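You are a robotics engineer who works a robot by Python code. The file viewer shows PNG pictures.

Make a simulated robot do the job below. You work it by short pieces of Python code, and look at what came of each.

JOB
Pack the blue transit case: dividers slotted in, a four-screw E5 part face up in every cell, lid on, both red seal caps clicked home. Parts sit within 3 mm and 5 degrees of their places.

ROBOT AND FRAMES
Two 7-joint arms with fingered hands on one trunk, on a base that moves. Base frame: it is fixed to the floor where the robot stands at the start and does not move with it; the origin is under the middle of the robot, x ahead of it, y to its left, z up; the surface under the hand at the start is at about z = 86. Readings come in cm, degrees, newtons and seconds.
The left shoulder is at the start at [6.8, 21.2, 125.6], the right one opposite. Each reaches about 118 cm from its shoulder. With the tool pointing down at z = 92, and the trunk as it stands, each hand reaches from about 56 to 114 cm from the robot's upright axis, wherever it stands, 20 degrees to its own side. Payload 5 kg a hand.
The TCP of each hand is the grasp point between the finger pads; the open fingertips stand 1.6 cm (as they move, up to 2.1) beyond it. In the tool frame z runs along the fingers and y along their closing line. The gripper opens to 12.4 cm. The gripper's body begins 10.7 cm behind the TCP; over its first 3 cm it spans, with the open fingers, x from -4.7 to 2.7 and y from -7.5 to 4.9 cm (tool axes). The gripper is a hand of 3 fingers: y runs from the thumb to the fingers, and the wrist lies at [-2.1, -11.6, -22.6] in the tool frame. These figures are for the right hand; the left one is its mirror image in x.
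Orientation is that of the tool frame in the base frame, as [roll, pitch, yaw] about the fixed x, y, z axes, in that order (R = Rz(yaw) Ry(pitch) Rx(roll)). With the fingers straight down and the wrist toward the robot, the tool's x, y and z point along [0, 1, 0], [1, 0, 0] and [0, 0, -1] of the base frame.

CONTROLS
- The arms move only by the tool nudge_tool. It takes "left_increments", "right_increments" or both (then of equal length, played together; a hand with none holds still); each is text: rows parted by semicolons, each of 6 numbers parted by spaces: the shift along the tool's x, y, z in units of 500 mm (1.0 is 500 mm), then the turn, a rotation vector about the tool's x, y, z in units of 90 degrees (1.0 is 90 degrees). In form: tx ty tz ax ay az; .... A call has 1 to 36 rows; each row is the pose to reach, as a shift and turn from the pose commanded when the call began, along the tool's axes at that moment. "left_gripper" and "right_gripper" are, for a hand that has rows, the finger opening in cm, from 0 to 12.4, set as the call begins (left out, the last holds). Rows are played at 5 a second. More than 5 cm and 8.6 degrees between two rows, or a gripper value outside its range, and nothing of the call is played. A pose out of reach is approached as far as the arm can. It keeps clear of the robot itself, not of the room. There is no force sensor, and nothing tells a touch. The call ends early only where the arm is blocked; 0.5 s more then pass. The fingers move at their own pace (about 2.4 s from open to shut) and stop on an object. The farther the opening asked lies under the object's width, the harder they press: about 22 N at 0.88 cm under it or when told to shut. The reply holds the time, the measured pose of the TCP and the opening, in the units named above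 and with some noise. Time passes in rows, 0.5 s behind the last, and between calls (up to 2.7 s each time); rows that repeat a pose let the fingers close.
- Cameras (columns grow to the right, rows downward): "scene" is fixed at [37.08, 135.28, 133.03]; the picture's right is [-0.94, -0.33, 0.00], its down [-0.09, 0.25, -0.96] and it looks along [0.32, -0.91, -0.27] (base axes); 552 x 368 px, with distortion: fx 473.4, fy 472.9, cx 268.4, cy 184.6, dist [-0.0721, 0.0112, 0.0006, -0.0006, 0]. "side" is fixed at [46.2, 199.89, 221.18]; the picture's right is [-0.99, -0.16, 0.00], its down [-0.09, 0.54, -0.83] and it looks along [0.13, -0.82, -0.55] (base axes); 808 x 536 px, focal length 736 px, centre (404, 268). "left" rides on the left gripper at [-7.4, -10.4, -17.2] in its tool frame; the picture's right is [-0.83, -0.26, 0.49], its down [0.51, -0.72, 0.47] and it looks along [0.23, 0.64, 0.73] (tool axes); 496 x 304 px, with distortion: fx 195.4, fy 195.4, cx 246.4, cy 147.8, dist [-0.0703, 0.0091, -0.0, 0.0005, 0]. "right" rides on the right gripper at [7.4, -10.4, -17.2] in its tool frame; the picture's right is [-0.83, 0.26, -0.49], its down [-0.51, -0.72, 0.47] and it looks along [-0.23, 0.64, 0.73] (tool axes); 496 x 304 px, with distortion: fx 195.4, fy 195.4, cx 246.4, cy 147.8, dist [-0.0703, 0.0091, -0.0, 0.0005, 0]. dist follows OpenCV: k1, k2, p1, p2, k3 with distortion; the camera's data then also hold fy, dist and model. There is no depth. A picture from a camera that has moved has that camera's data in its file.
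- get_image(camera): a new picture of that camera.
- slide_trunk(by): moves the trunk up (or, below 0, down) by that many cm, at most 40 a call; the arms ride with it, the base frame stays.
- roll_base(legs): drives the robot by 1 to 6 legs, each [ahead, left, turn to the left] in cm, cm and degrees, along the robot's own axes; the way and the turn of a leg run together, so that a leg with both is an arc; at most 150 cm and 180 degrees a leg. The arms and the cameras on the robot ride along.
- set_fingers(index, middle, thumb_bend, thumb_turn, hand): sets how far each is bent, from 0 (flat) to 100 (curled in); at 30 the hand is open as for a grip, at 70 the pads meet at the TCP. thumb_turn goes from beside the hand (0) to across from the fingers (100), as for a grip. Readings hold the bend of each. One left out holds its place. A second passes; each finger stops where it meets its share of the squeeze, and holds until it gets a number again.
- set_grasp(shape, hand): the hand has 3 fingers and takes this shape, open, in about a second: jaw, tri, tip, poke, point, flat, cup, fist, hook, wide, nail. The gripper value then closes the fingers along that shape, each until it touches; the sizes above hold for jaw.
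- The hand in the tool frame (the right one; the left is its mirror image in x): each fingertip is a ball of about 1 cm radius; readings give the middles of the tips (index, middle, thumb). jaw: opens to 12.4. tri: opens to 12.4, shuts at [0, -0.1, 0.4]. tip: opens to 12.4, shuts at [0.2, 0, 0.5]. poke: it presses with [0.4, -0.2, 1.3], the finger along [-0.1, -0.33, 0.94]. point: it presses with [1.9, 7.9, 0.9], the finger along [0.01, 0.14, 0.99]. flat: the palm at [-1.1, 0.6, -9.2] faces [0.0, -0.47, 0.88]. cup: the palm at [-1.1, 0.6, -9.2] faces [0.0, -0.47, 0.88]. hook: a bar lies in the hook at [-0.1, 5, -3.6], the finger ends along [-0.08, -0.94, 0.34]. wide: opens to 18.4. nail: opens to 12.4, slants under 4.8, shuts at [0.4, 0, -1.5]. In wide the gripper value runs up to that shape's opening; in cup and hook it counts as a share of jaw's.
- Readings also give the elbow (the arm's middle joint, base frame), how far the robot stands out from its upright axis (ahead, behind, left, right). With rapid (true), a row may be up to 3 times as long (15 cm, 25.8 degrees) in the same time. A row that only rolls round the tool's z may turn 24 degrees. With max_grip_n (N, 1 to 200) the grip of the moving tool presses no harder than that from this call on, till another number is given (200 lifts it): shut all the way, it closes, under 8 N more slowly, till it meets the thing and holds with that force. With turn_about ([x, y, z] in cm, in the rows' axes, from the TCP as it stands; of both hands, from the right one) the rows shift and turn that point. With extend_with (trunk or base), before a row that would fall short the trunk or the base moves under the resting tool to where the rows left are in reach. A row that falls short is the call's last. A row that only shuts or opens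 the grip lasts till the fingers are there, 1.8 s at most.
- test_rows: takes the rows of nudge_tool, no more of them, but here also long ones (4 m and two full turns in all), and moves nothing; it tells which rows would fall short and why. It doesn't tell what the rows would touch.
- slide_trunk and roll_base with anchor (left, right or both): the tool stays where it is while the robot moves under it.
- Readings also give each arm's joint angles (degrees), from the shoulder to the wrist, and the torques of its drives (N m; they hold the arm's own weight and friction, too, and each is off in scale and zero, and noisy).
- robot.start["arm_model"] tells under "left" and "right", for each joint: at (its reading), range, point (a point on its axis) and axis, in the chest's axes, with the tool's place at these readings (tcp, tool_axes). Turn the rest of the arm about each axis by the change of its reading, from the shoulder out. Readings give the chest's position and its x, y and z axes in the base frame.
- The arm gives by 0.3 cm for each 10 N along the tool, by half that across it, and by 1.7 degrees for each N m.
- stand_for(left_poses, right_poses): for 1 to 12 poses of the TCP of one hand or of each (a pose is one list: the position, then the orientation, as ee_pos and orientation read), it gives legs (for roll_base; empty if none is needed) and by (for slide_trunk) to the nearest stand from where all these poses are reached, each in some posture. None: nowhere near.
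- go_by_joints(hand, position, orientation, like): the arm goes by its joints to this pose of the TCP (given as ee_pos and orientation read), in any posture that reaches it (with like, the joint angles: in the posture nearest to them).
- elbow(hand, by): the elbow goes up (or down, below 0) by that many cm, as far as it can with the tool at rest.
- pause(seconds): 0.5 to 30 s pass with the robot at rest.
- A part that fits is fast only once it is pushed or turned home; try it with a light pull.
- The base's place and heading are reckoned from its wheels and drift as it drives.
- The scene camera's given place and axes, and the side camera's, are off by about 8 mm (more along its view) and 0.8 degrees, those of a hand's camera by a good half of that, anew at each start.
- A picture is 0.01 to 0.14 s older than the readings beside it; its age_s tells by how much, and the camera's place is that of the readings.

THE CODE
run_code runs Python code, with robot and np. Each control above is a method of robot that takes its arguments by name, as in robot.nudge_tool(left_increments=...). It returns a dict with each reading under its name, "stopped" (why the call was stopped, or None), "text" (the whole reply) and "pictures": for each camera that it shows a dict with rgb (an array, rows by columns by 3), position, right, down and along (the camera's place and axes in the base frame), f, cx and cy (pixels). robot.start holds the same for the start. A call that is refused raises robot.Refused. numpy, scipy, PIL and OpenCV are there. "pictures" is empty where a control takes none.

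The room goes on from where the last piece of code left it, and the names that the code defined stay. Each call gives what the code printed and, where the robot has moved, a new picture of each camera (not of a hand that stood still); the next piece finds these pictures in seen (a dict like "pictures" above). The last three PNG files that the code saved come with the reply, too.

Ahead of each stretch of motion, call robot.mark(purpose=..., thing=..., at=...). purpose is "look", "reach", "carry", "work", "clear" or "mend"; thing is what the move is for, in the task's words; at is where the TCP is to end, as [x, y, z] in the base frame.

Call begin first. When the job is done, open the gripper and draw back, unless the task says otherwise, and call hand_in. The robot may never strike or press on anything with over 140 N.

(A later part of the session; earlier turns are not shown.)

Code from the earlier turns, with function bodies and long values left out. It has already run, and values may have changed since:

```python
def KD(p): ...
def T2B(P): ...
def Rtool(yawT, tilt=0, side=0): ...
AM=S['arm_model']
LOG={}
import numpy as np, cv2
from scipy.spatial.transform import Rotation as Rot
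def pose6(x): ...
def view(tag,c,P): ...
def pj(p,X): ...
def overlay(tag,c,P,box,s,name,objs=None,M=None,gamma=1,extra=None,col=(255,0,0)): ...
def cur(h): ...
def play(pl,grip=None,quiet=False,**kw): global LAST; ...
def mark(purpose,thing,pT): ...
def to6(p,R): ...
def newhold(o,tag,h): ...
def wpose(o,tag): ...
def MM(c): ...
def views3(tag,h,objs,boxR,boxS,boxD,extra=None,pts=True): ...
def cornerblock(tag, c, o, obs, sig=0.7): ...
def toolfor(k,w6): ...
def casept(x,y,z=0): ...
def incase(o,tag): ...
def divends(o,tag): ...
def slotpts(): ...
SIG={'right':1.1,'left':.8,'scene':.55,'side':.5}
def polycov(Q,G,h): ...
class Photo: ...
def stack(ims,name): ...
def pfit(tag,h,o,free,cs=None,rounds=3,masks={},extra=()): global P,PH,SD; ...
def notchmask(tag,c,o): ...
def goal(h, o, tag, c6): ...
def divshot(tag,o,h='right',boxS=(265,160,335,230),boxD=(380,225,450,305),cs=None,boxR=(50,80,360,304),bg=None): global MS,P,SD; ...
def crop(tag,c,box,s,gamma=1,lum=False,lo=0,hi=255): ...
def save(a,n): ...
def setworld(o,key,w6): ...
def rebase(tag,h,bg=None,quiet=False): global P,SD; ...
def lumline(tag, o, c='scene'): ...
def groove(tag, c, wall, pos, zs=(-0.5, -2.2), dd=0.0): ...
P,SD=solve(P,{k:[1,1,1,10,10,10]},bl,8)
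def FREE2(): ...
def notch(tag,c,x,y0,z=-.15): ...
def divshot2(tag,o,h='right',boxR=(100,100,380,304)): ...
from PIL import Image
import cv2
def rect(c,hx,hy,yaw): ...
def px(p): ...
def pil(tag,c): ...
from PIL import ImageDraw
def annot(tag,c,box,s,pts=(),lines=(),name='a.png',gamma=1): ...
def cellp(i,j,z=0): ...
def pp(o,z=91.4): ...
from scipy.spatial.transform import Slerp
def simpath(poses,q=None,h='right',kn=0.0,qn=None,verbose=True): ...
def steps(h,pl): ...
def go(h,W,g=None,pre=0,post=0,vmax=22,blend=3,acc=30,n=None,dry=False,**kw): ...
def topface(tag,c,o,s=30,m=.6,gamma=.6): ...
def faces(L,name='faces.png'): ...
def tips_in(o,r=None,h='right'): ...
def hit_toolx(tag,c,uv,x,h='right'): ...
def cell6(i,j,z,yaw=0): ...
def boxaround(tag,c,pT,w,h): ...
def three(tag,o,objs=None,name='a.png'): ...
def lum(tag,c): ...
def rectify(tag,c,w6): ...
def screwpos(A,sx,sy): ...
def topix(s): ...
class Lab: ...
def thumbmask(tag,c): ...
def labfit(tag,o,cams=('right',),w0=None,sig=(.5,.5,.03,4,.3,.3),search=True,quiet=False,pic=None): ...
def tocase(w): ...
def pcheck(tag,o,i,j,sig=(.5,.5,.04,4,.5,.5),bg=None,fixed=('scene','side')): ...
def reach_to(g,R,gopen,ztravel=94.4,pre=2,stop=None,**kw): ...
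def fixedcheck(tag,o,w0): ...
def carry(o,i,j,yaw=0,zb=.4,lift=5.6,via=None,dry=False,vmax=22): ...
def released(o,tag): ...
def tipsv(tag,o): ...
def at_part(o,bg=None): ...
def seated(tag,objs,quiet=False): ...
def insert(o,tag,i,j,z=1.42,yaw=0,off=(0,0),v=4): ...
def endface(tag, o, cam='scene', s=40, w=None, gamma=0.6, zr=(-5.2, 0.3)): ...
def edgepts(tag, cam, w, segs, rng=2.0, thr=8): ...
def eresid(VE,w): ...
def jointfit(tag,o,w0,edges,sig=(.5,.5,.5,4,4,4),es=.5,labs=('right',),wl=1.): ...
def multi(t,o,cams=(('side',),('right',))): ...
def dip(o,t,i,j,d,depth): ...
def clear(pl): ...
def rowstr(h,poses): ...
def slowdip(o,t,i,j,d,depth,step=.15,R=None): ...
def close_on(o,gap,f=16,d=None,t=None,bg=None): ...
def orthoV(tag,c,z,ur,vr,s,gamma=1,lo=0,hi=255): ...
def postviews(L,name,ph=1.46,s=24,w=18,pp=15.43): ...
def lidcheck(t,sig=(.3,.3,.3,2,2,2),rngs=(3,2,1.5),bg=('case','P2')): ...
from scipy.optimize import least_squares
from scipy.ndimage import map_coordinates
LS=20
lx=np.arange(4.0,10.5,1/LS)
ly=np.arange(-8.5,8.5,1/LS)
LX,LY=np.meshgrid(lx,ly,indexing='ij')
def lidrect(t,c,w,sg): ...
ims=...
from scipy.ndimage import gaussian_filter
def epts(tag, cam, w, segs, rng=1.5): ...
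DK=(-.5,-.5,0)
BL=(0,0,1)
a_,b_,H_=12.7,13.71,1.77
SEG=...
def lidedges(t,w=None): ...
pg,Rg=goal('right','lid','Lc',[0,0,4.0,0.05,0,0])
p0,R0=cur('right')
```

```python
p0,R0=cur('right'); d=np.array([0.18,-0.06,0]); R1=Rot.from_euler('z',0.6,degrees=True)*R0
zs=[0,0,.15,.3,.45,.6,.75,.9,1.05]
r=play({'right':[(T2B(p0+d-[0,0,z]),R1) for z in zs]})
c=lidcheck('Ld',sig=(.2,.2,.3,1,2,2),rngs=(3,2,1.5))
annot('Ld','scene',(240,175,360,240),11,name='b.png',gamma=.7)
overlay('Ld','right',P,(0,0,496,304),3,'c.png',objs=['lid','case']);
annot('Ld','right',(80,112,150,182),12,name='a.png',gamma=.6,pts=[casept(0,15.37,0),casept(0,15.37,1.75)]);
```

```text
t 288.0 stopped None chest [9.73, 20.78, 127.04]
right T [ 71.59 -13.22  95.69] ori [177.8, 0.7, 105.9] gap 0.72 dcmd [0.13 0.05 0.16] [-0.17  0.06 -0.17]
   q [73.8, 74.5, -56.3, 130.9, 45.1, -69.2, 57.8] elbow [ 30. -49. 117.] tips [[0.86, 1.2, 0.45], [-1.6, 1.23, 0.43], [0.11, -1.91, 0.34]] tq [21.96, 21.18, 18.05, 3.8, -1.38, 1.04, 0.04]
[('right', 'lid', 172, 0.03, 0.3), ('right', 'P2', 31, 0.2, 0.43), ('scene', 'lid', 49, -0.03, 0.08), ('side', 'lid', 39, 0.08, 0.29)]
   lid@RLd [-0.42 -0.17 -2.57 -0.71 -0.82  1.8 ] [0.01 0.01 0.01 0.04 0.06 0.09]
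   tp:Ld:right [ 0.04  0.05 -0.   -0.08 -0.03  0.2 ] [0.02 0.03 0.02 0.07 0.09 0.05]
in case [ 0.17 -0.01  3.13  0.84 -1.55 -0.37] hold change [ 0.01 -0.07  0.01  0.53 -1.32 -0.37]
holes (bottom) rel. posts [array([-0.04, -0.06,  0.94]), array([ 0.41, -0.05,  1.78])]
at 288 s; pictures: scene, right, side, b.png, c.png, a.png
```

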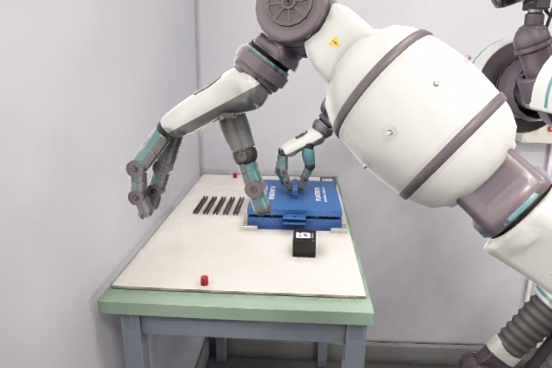

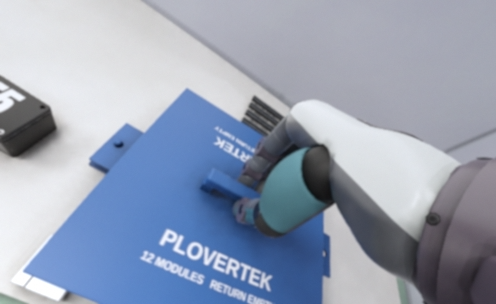

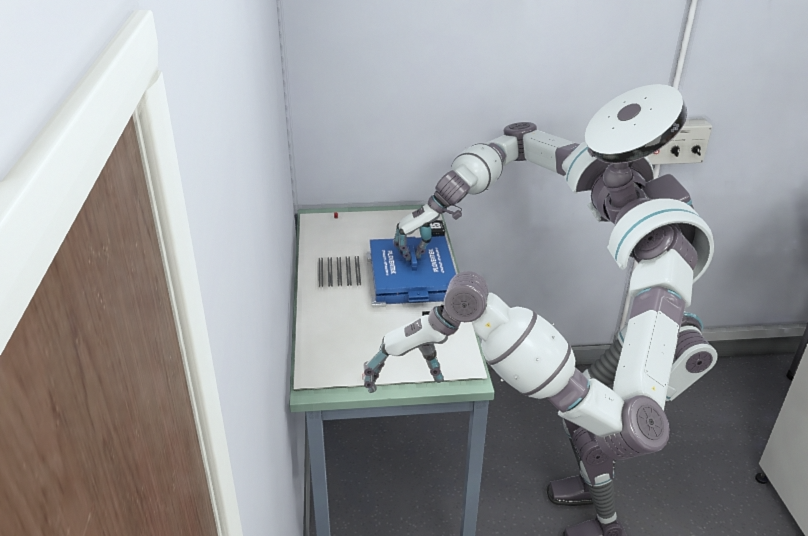

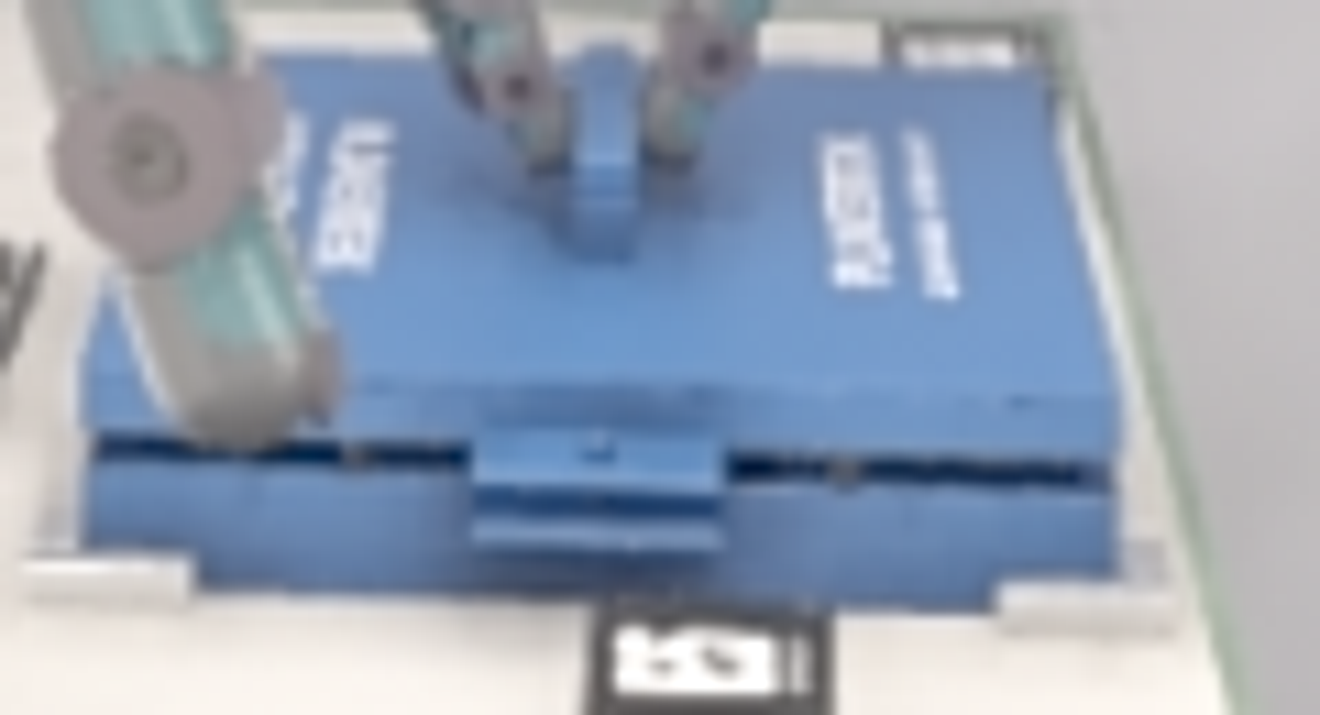

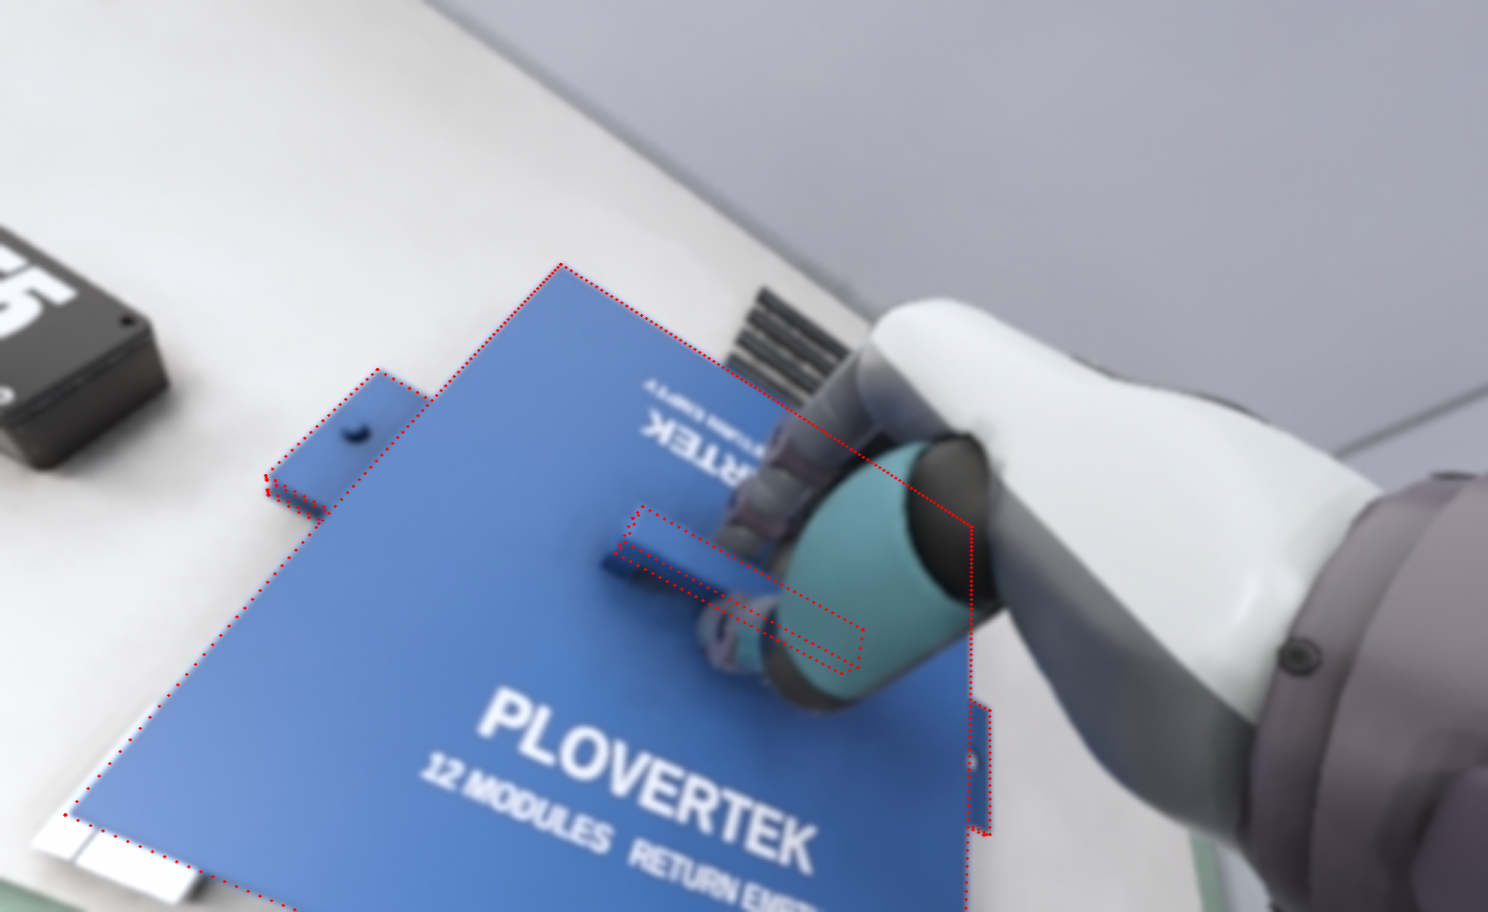

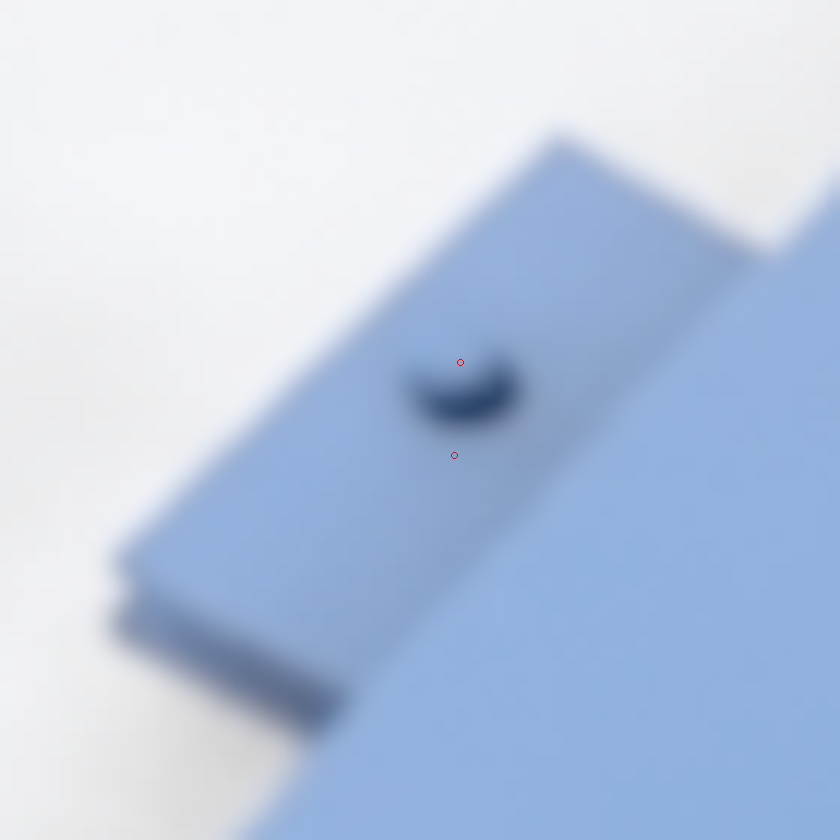

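```python
p0,R0=cur('right'); rows=[]
for f_ in(.25,.5,.75,1):
    rows.append((T2B(p0+f_*np.array([-0.19,0.02,0.05])),Rot.from_euler('z',-0.95*f_,degrees=True)*R0))
mark('carry','lid',p0+[-.19,0,-1.3])
r=play({'right':rows})
c=lidcheck('Ld2',sig=(.2,.2,.3,1,2,2),rngs=(3,2,1.5))
annot('Ld2','scene',(240,175,360,240),11,name='b.png',gamma=.7)
ims=[np.array(annot(t,'right',(305,225,345,285),14,name=None,gamma=.6,pts=[casept(0,-15.37,0),casept(0,-15.37,1.75)])) for t in('Lc2','Ld','Ld2')]
Image.fromarray(np.hstack(ims)).save('a.png')
```

```text
t 288.9 stopped None chest [9.74, 20.74, 127.04]
right T [ 71.35 -13.15  95.73] ori [177.9, 0.8, 105.3] gap 0.72 dcmd [0.08 0.1  0.15] [-0.27  0.16  0.18]
   q [73.7, 74.4, -56.4, 131.1, 44.7, -69.7, 58.5] elbow [ 30. -49. 117.] tips [[0.86, 1.2, 0.45], [-1.6, 1.23, 0.43], [0.11, -1.91, 0.34]] tq [23.11, 18.53, 19.22, 4.53, -1.25, 1.48, 0.09]
[('right', 'lid', 172, 0.04, 0.32), ('right', 'P2', 31, 0.24, 0.48), ('scene', 'lid', 55, 0.01, 0.08), ('side', 'lid', 37, 0.0, 0.31)]
   lid@RLd2 [-0.42 -0.15 -2.58 -0.7   0.02  2.06] [0.01 0.01 0.01 0.03 0.06 0.09]
   tp:Ld2:right [ 0.02  0.08 -0.02 -0.05  0.08  0.29] [0.02 0.03 0.02 0.07 0.09 0.05]
in case [ 0.06 -0.03  3.04  0.34 -0.78  0.03] hold change [ 0.    0.02 -0.01  0.01  0.84  0.26]
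holes (bottom) rel. posts [array([-0.04, -0.06,  1.06]), array([ 0.15, -0.05,  1.48])]
at 289 s; pictures: scene, side, b.png, a.png
```

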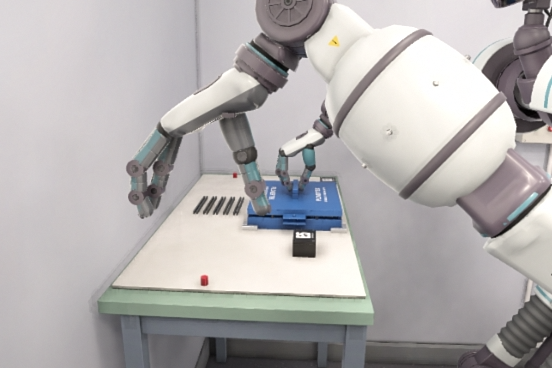

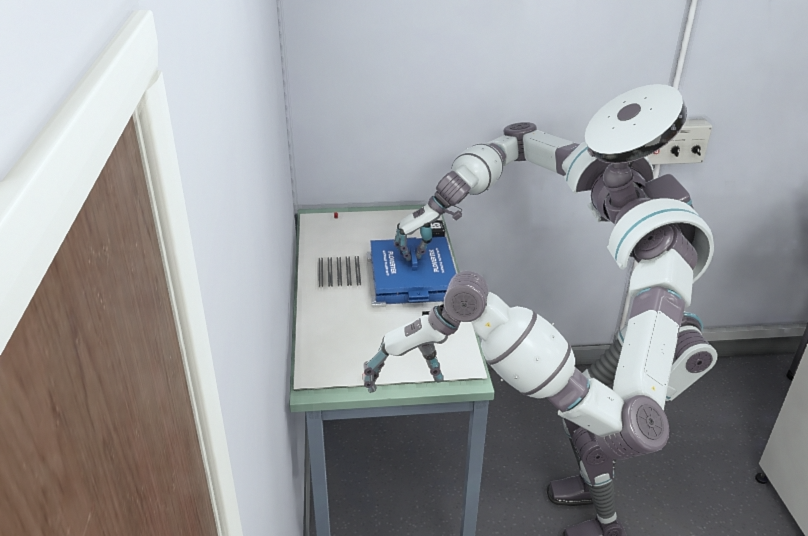

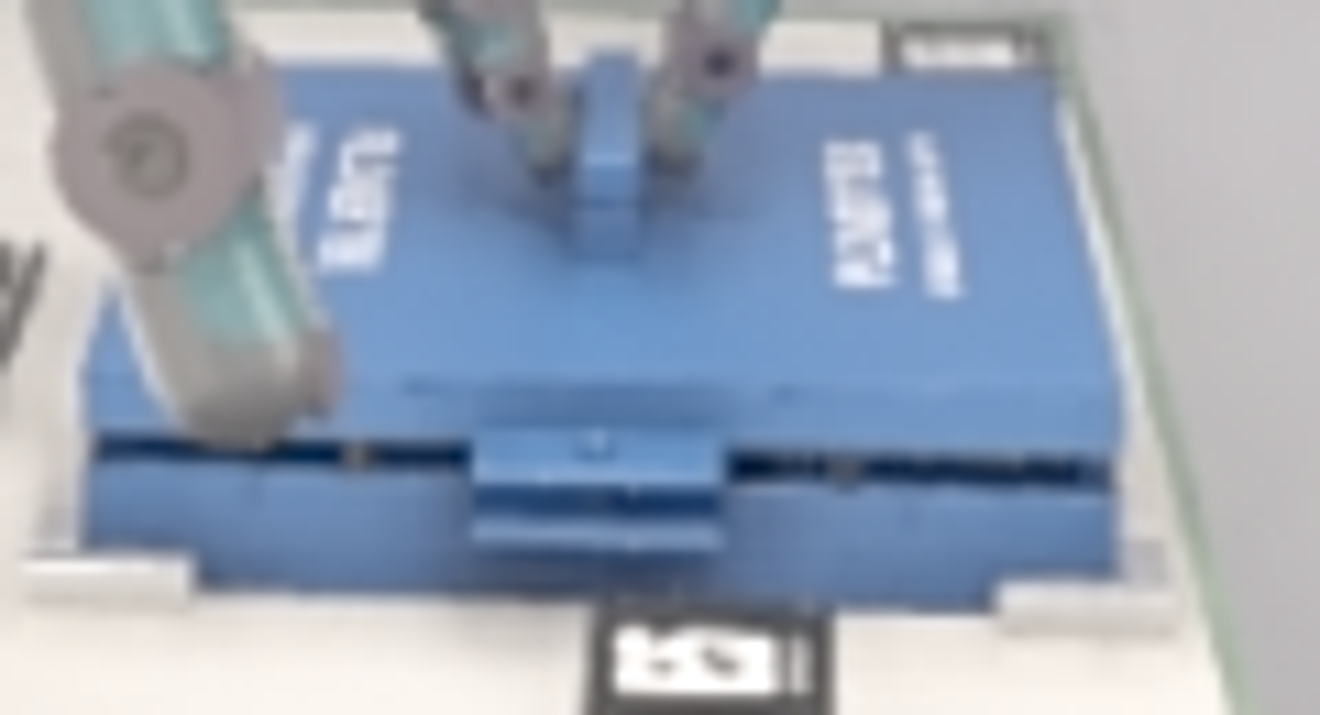

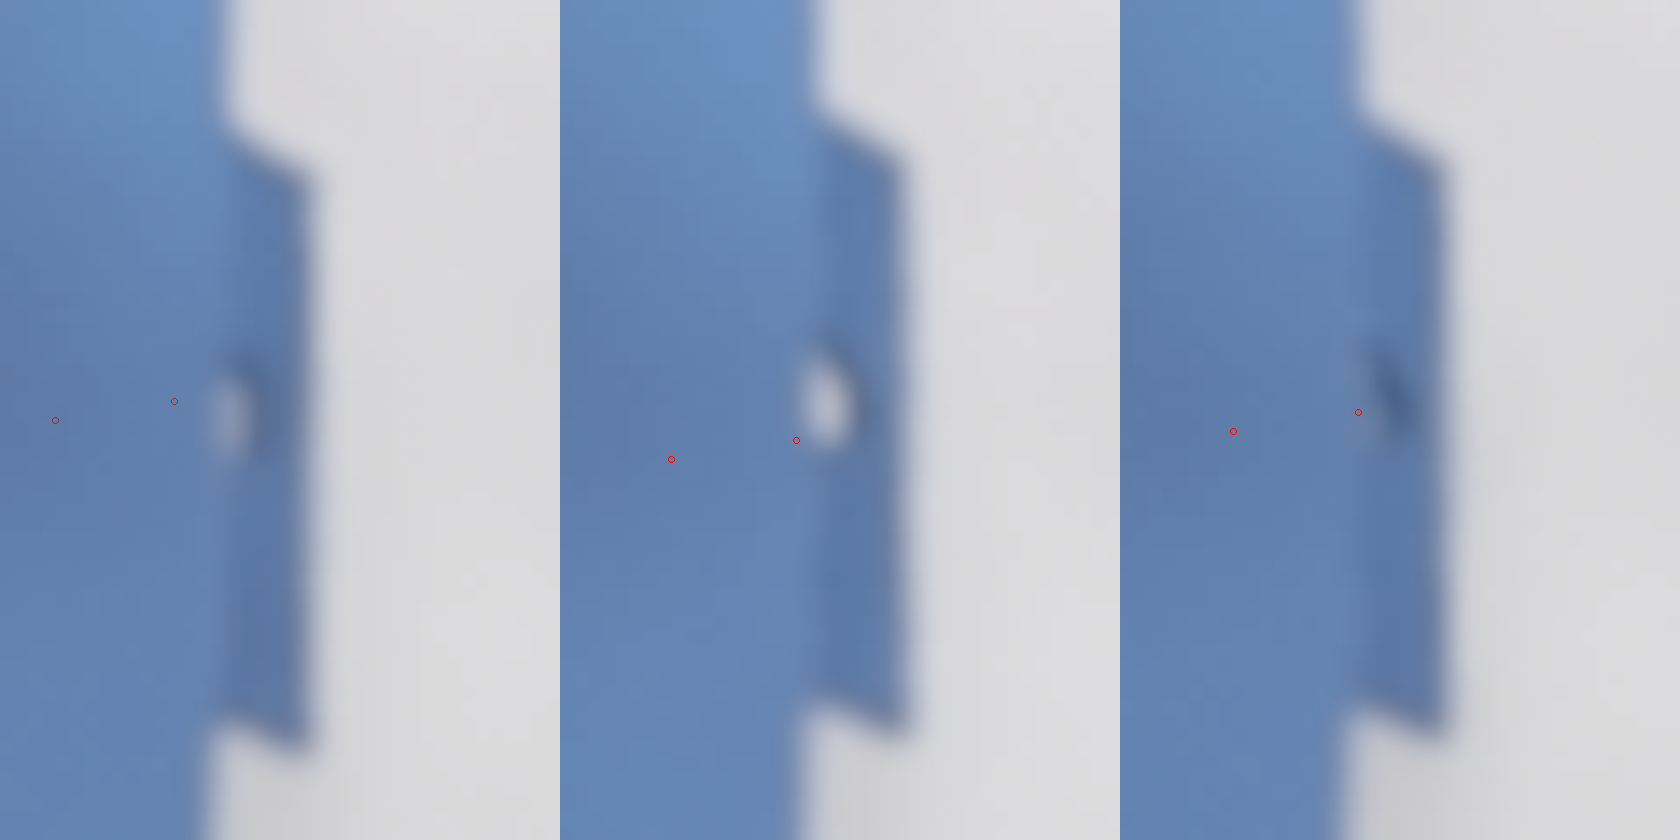

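```python
pg,Rg=goal('right','lid','Ld2',[0,0,1.55,0.05,-0.15,0]); p0,R0=cur('right'); print(pg-p0,(Rg*R0.inv()).as_rotvec(degrees=True))
sl=Slerp([0,1],Rot.concatenate([R0,Rg])); n=8
r=play({'right':[(T2B(p0+(pg-p0)*(i+1)/n),sl(min(1,(i+1)/4))) for i in range(n)]})
c=lidcheck('Le',sig=(.2,.2,.4,1,2,2),rngs=(3,2,1.5),bg=('P2',))
annot('Le','scene',(240,175,360,240),11,name='b.png',gamma=.7)
annot('Le','side',(355,225,475,315),11,name='c.png',gamma=.7)
overlay('Le','right',P,(0,0,496,304),3,'a.png',objs=[]);
```

```text
[-0.06  0.   -1.49] [ 0.62  0.13 -0.29]
t 290.9 stopped None chest [9.68, 20.75, 127.05]
right T [ 71.2  -13.21  94.39] ori [177.8, -0.3, 104.8] gap 0.73 dcmd [-0.02  0.04  0.29] [ 0.2   0.1  -0.02]
   q [72.1, 74.7, -56.6, 130.8, 43.6, -67.8, 59.7] elbow [ 29. -49. 117.] tips [[0.86, 1.2, 0.45], [-1.6, 1.23, 0.43], [-0.03, -1.89, 0.28]] tq [20.42, 18.63, 15.88, 4.65, -0.62, 1.07, 0.0]
[('right', 'lid', 171, 0.04, 0.32), ('right', 'P2', 30, 0.19, 0.44), ('scene', 'lid', 58, -0.02, 0.14), ('side', 'lid', 34, 0.06, 0.24)]
   lid@RLe [-0.4  -0.17 -2.56 -0.27 -0.04  2.18] [0.01 0.01 0.01 0.03 0.06 0.09]
   tp:Le:right [ 0.05  0.04  0.01 -0.09  0.04  0.21] [0.02 0.03 0.02 0.07 0.09 0.05]
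in case [-0.09 -0.    1.8   0.25  0.15  0.07] hold change [ 0.02 -0.01  0.02  0.43 -0.06  0.12]
holes (bottom) rel. posts [array([-0.16,  0.  ,  0.07]), array([-0.03,  0.  , -0.01])]
at 291 s; pictures: scene, right, side, b.png, c.png, a.png
```

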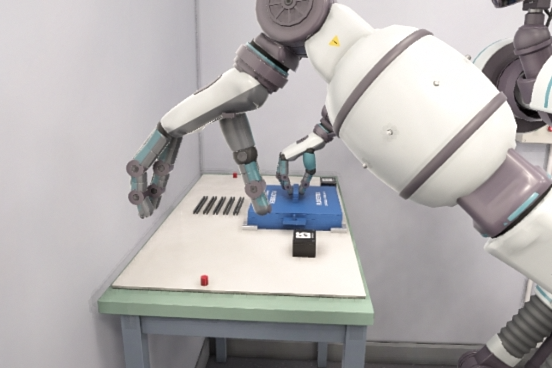

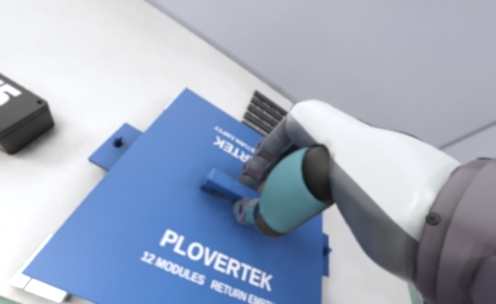

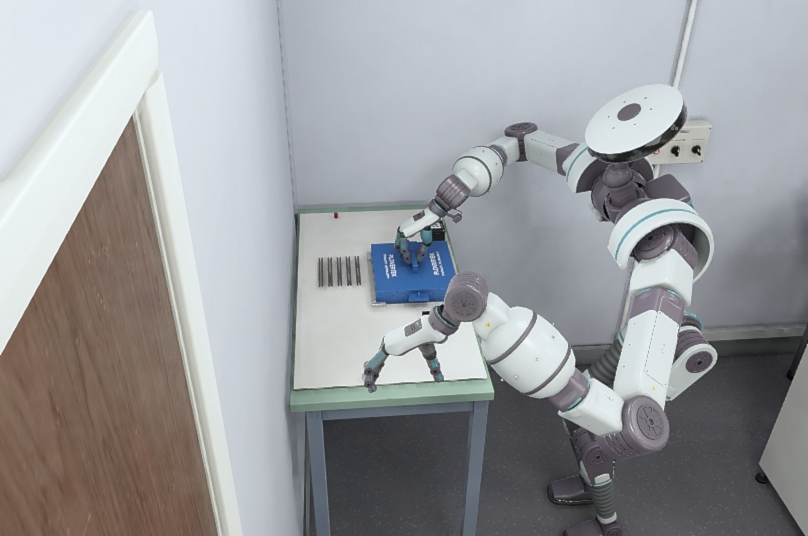

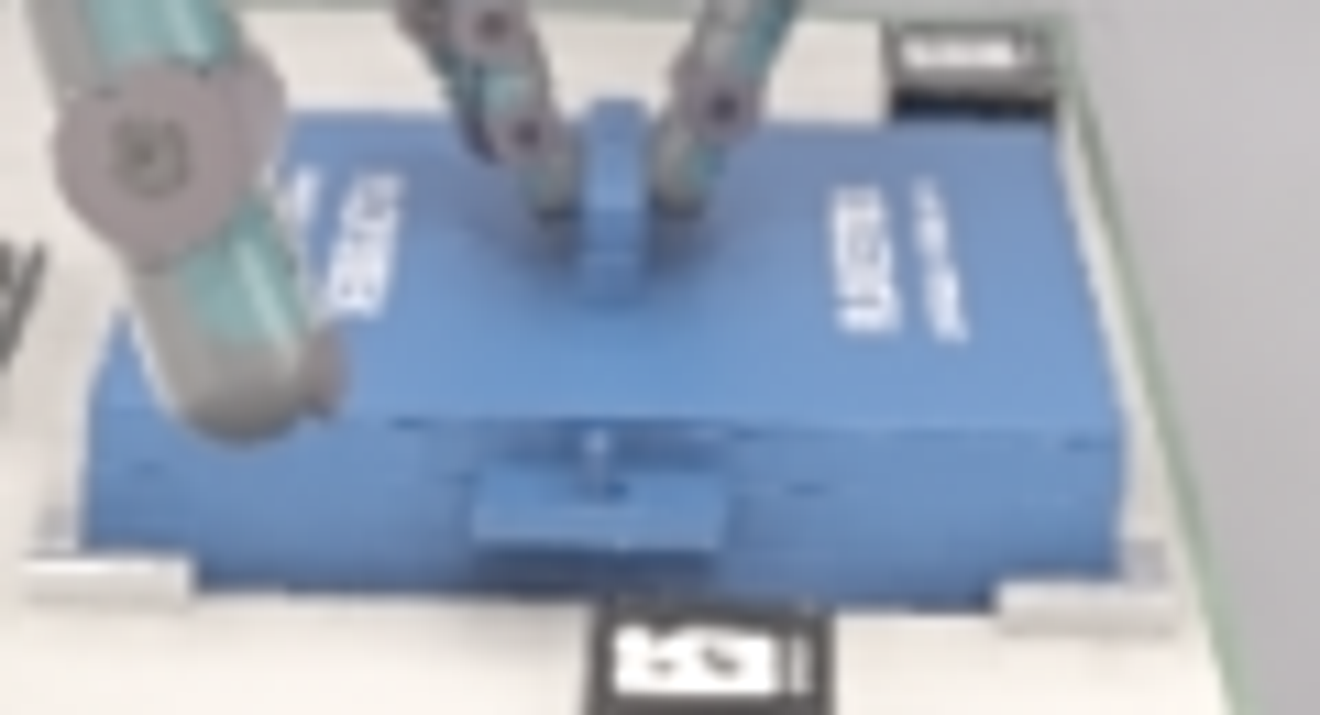

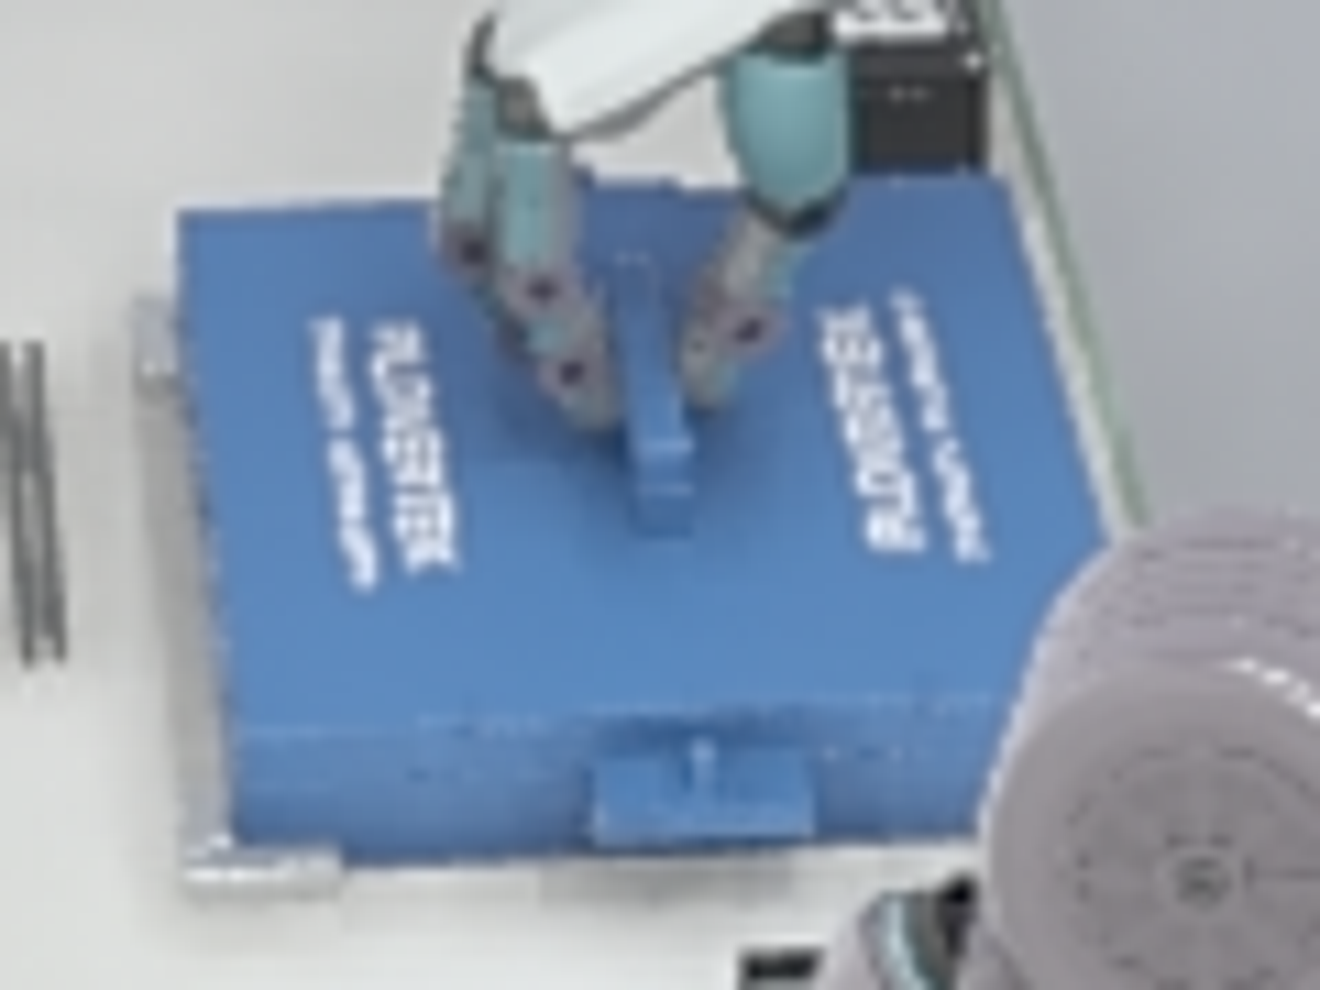

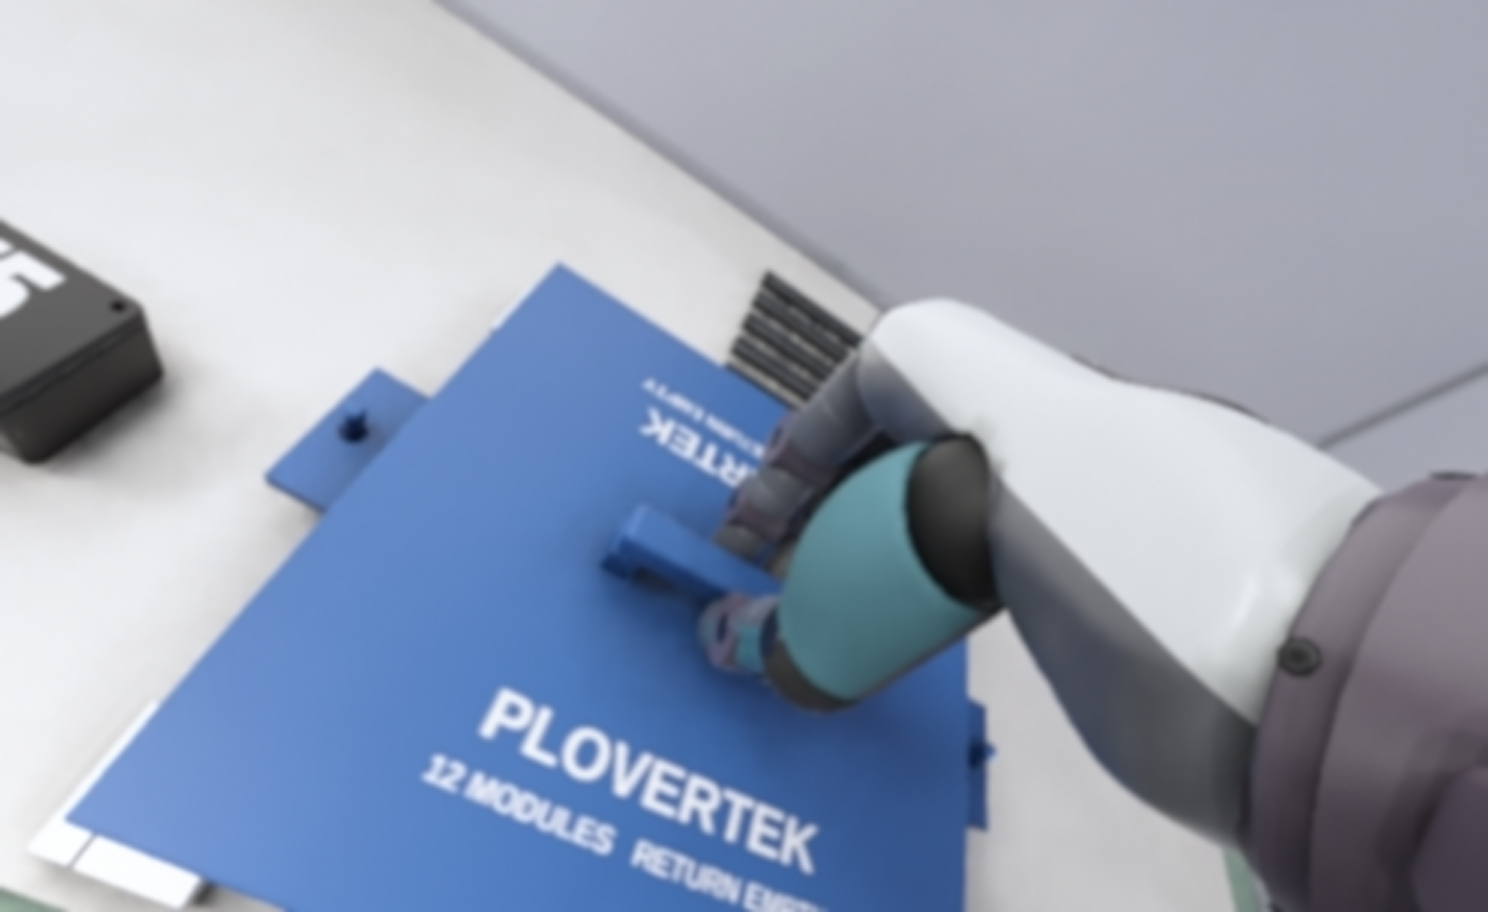

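```python
ims=[]
for t,c,o in [('Ll','scene','capL'),('Le','scene','capL'),('Lg','right','capL'),('P12c','right','capL'),('P5k','right','capL'),('Le','scene','capR'),('Le','side','capR'),('P13g','right','capR'),('P13l','right','capR'),('P9k','right','capR'),('P13k','right','capR'),('P14k','right','capR')]:
    if t not in LOG: continue
    X=P[o][:3]; V=view(t,c,P); uv=pj(V,X-[0,0,.9]); w=18 if c=='right' else 9
    im=annot(t,c,(int(uv[0])-w,int(uv[1])-w,int(uv[0])+w,int(uv[1])+w),180//w,pts=[X,np.r_[X[:2],86.85]],name=None,gamma=.8); ImageDraw.Draw(im).text((3,3),f'{t} {c} {o}',fill=(0,0,255)); ims.append(np.array(im))
while len(ims)%4: ims.append(ims[0]*0)
Image.fromarray(np.vstack([np.hstack(ims[i:i+4]) for i in range(0,len(ims),4)])).save('a.png')
pN=casept(0,15.37,2.6); pF=casept(0,-15.37,2.6); print(pN,pF)
print('right')
simpath([('up',np.r_[71.2,-13.2,98],Rtool(0)),('capR',np.r_[94.7,-54.4,88.7],Rtool(-20)),('far',pF,Rtool(0)),('up',pF+[0,0,6],Rtool(0)),('capL',np.r_[89,33.4,88.7],Rtool(50)),('near',pN,Rtool(0))]);
print('left'); simpath([('capL',np.r_[89,33.4,88.7],Rtool(0)),('near',pN,Rtool(0))],h='left');
print(AM['right'] if isinstance(AM,dict) else '')
```

```text
[71.09  2.04 92.62] [ 70.98 -28.7   92.62]
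right
up [ 76.  74. -55. 131.  50. -73.  57.] err 0.0 elbow [ 31. -49. 118.] min v -49 wrist [ 60. -15. 121.]
capR [ 82.  61. -54.  58.  63. -52.  17.] err 0.0 elbow [ 40. -44. 114.] min v -49 wrist [ 83. -52. 111.]
far [ 68.  89. -56. 121.  56. -49.  45.] err 0.0 elbow [ 21. -51. 124.] min v -51 wrist [ 59. -31. 115.]
up [ 71.  90. -53. 122.  63. -54.  41.] err 0.0 elbow [ 20. -51. 126.] min v -51 wrist [ 59. -31. 121.]
capL [ 87.  16. -68.  84.  55. -63.  11.] err 0.0 elbow [ 59. -13. 106.] min v -51 wrist [ 83.  23. 111.]
near [ 73.  53. -58. 132.  35. -89.  66.] err 0.0 elbow [ 41. -40. 106.] min v -40 wrist [ 60.  -0. 115.]
left
capL [ 66.  32. -39. 103.  27. -85.  40.] err 0.0 elbow [45. 62. 96.] min v 62 wrist [ 77.  36. 111.]
near [  67.    6.  -57.  114.    8. -111.   60.] err 0.0 elbow [50. 41. 92.] min v 41 wrist [ 60.   4. 115.]
{'at': [0.26, 139.33, 25.53, 125.09, 81.33, -41.38, 76.22], 'range': [[-66.0, 170.0], [-23.0, 147.0], [-147.0, 147.0], [2.0, 144.0], [-164.0, 164.0], [-115.0, 115.0], [-172.0, 172.0]], 'point': [[2.0, -12.8, 0.0], [2.0, -21.17, 0.0], [1.95, -30.53, 10.89], [5.07, -51.18, 37.31], [17.37, -43.34, 37.26], [39.57, -24.06, 31.17], [44.46, -24.06, 28.65]], 'axis': [[0.0, -1.0, 0.0], [-1.0, 0.0, -0.0045], [-0.0034, -0.6517, 0.7585], [-0.4336, 0.6845, 0.5861], [0.7393, 0.642, -0.2029], [0.444, -0.2383, 0.8638], [0.8894, 0.0, -0.4571]], 'slides': [False, False, False, False, False, False, False], 'tcp': [59.81, -21.93, 15.9], 'tool_axes': [[0.0, 1.0, 0.0002], [0.9003, -0.0001, 0.4352], [0.4352, 0.0001, -0.9003]]}
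at 291 s; pictures: a.png
```

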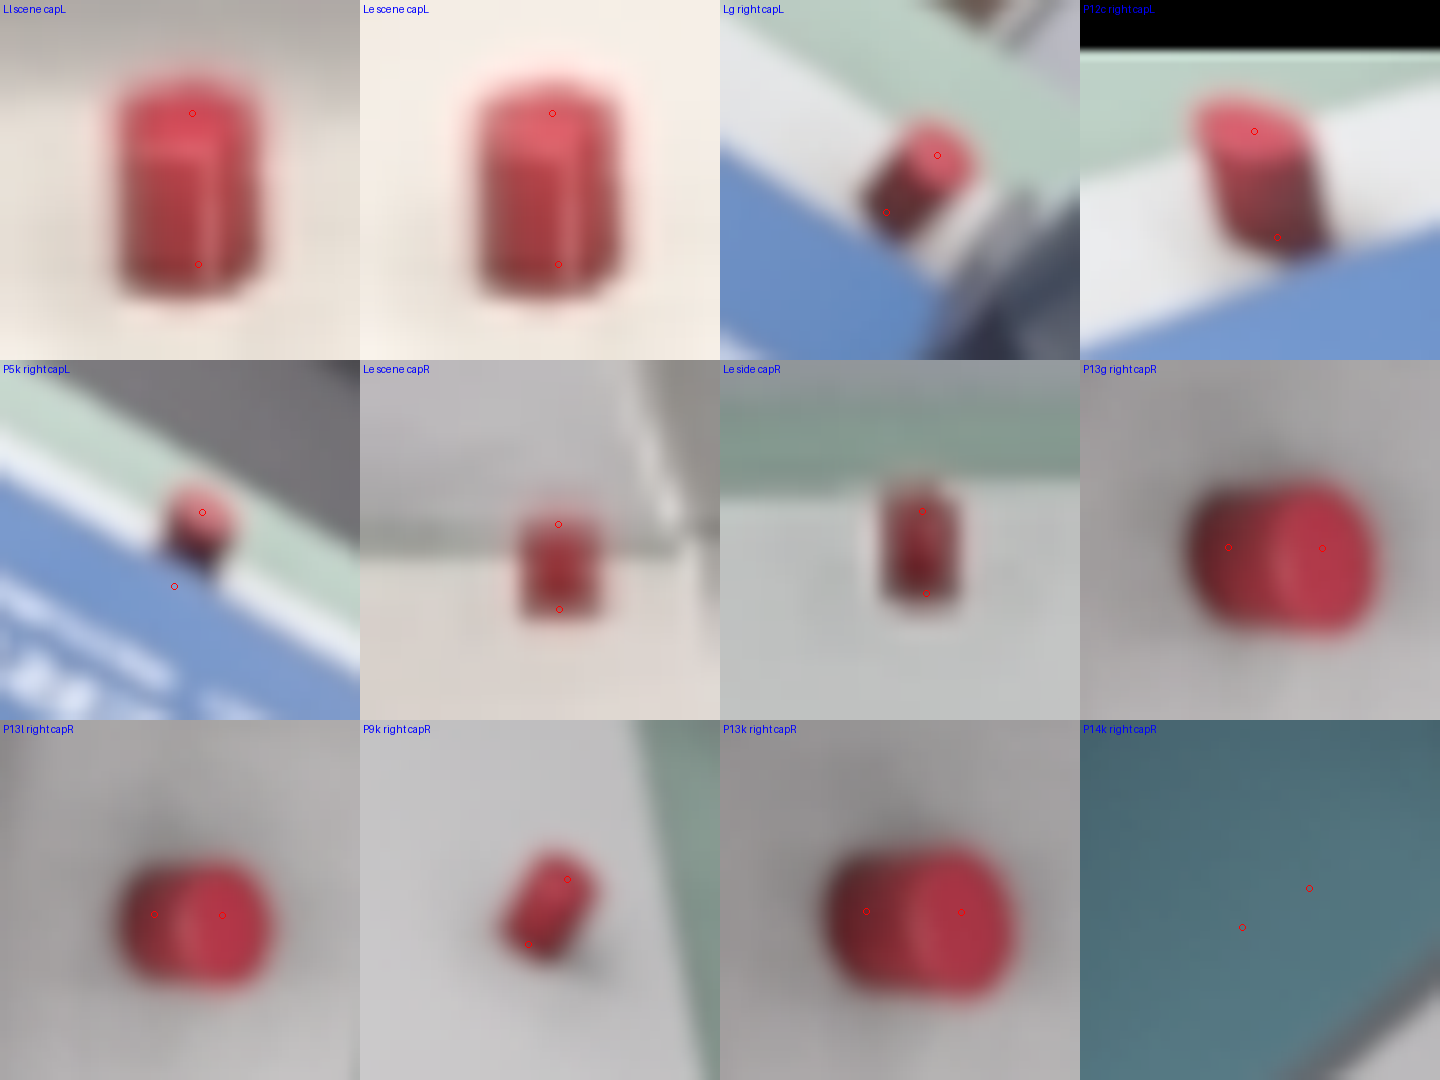

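```python
def cylcov(V,box,c,ax,r,H,ss=3):
    x0,y0,x1,y1=box; key=(id(V['f32']),box,ss)
    if key not in RAYC:
        gx,gy=np.meshgrid(x0-.5+(np.arange((x1-x0)*ss)+.5)/ss,y0-.5+(np.arange((y1-y0)*ss)+.5)/ss); K,d=KD(V)
        RAYC[key]=(cv2.undistortPointsIter(np.stack([gx,gy],-1).reshape(-1,1,2),K,d,None,None,(3,30,1e-9)).reshape(*gx.shape,2)*V['f']).astype(np.float32)
    G=RAYC[key]; ax=np.array(ax,float)/np.linalg.norm(ax); e1=np.cross([0,1,0],ax); e1/=np.linalg.norm(e1); e2=np.cross(ax,e1); th=np.linspace(0,2*np.pi,20,endpoint=False)
    ring=r*1.008*(np.cos(th)[:,None]*e1+np.sin(th)[:,None]*e2); X=np.vstack([c+ring,c+ring+H*ax]); cc=(X-V['position'])@V['R'].T; Q=cc[:,:2]/cc[:,2:]*V['f']
    def cov(Q):
        Qh=Q[cv2.convexHull(Q.astype(np.float32),returnPoints=False).ravel()]; m=Qh.mean(0); a=Qh; b=np.roll(Qh,-1,0); n=np.c_[a[:,1]-b[:,1],b[:,0]-a[:,0]]; n/=np.linalg.norm(n,axis=1)[:,None]+1e-12; n*=np.sign(((m-a)*n).sum(1))[:,None]
        d=(G@n.T-(a*n).sum(1)).min(-1); return np.clip(d*ss+.5,0,1).astype(np.float32)
    return cov(Q),cov(Q[20:])
RAYC={}
def downblur(a,box,c): return cv2.GaussianBlur(cv2.resize(a,(box[2]-box[0],box[3]-box[1]),interpolation=cv2.INTER_AREA),(0,0),SIG[c])
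class Cap:
    # cap seen in one picture; w = bottom centre (3), lean in u and v (deg), radius, height
    def __init__(s,t,c,w,mask=None,pad=2):
        s.t,s.c=t,c; V=s.V=view(t,c,P); uv=pj(V,np.array(w[:3])+[0,0,.9]); h=20 if c in('right','left') else 10
        s.box=b=(max(0,int(uv[0])-h),max(0,int(uv[1])-h),int(uv[0])+h,int(uv[1])+h); s.I=V['f32'][b[1]:b[3],b[0]:b[2]].astype(np.float32)
        a=s.al(w)[0]; kk=lambda r:cv2.getStructuringElement(cv2.MORPH_ELLIPSE,(2*r+1,2*r+1)); reg=cv2.dilate((a>.3).astype(np.uint8),kk(pad+(c=='right')))
        hm=np.zeros(a.shape,np.uint8) if mask is None else mask[b[1]:b[3],b[0]:b[2]].astype(np.uint8)
        known=((reg==0)&(hm==0)).astype(np.float32); B=0; Wt=0
        for sg,wg in((1.2,1),(3,.01),(8,.0003)): B=B+wg*cv2.GaussianBlur(s.I*known[...,None],(0,0),sg); Wt=Wt+wg*cv2.GaussianBlur(known,(0,0),sg)
        s.B=B/np.maximum(Wt,1e-9)[...,None]; s.m=(reg>0)&(hm==0); yy,xx=np.mgrid[0:a.shape[0],0:a.shape[1]]; s.x=((xx-(uv[0]-b[0]))/h*2)[s.m]; s.y=((yy-(uv[1]-b[1]))/h*2)[s.m]
    def al(s,w):
        a,tp=cylcov(s.V,s.box,np.array(w[:3]),[np.tan(np.radians(w[3])),np.tan(np.radians(w[4])),1],w[5],w[6]); return downblur(a,s.box,s.c),downblur(np.minimum(tp,a),s.box,s.c)
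    def res(s,w):
        a,tp=s.al(w); a,tp=a[s.m],tp[s.m]; sd=a-tp; y=s.I[s.m]-(1-a)[:,None]*s.B[s.m]
        D=np.c_[tp,sd,sd*s.x,sd*s.y]; lam=np.diag([.3,.3,.1,.1]); co=np.linalg.solve(D.T@D+lam,D.T@y+lam@np.array([[200,70,80],[140,45,50],[0,0,0],[0,0,0]])); s.co=co
        s.r=y-D@co; return s.r.ravel()
    def pic(s,w,z=8):
        s.res(w); r=np.zeros(s.I.shape); r[s.m]=s.r; f=lambda a:cv2.resize(np.clip(a,0,255).astype(np.uint8),(320,320),interpolation=cv2.INTER_NEAREST)
        return np.vstack([f(s.I),f(128+r*3-30*(~s.m)[...,None])])
def capfit(L,w0,sig,masks={},pic=None):
    w0=np.array(w0,float); sig=np.array(sig,float); w=w0.copy()
    for it in range(3):
        Cs=[Cap(t,c,w,mask=masks.get((t,c))) for t,c in L]
        f=lambda x:np.r_[np.concatenate([C.res(w0+x*sig)/25 for C in Cs]),x]; st=np.array([.01,.01,.01,.4,.4,.01,.01])/sig
        def jac(x): f0=f(x); return np.array([(f(x+np.eye(7)[i]*st[i])-f0)/st[i] for i in range(7)]).T
        r=least_squares(f,(w-w0)/sig,jac=jac,max_nfev=8,loss='soft_l1'); w=w0+r.x*sig
    print(w.round(2),'sd',(np.sqrt(np.diag(np.linalg.inv(r.jac.T@r.jac)))*sig).round(2),'rms',[round(float(C.res(w).std()),1) for C in Cs])
    if pic: Image.fromarray(np.hstack([C.pic(w) for C in Cs])).save(pic)
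    return w
wR=capfit([('P13g','right'),('P13l','right'),('P9k','right'),('Le','scene'),('Le','side')],[94.65,-54.37,86.85,0,0,.75,1.75],[.3,.3,.05,.01,.01,.1,.2],pic='a.png')
wL=capfit([('Le','scene'),('Lg','right'),('P12c','right')],[89.03,33.39,86.85,0,0,.75,1.75],[.3,.3,.05,.01,.01,.1,.2],pic='b.png')
capfit([('Le','scene')],[89.03,33.39,86.85,0,0,.75,1.75],[.3,.3,.01,.01,.01,.1,.2]);
```

```text
[ 94.63 -54.4   87.01   0.     0.     0.77   1.65] sd [0.01 0.02 0.03 0.01 0.01 0.01 0.03] rms [4.8, 4.5, 6.4, 12.5, 17.5]
[89.09 33.48 86.87 -0.   -0.    0.69  1.69] sd [0.01 0.02 0.02 0.01 0.01 0.01 0.03] rms [14.7, 14.8, 7.3]
[89.08 33.42 86.85 -0.   -0.    0.73  1.66] sd [0.02 0.07 0.01 0.01 0.01 0.01 0.05] rms [13.0]
at 291 s; pictures: a.png, b.png
```

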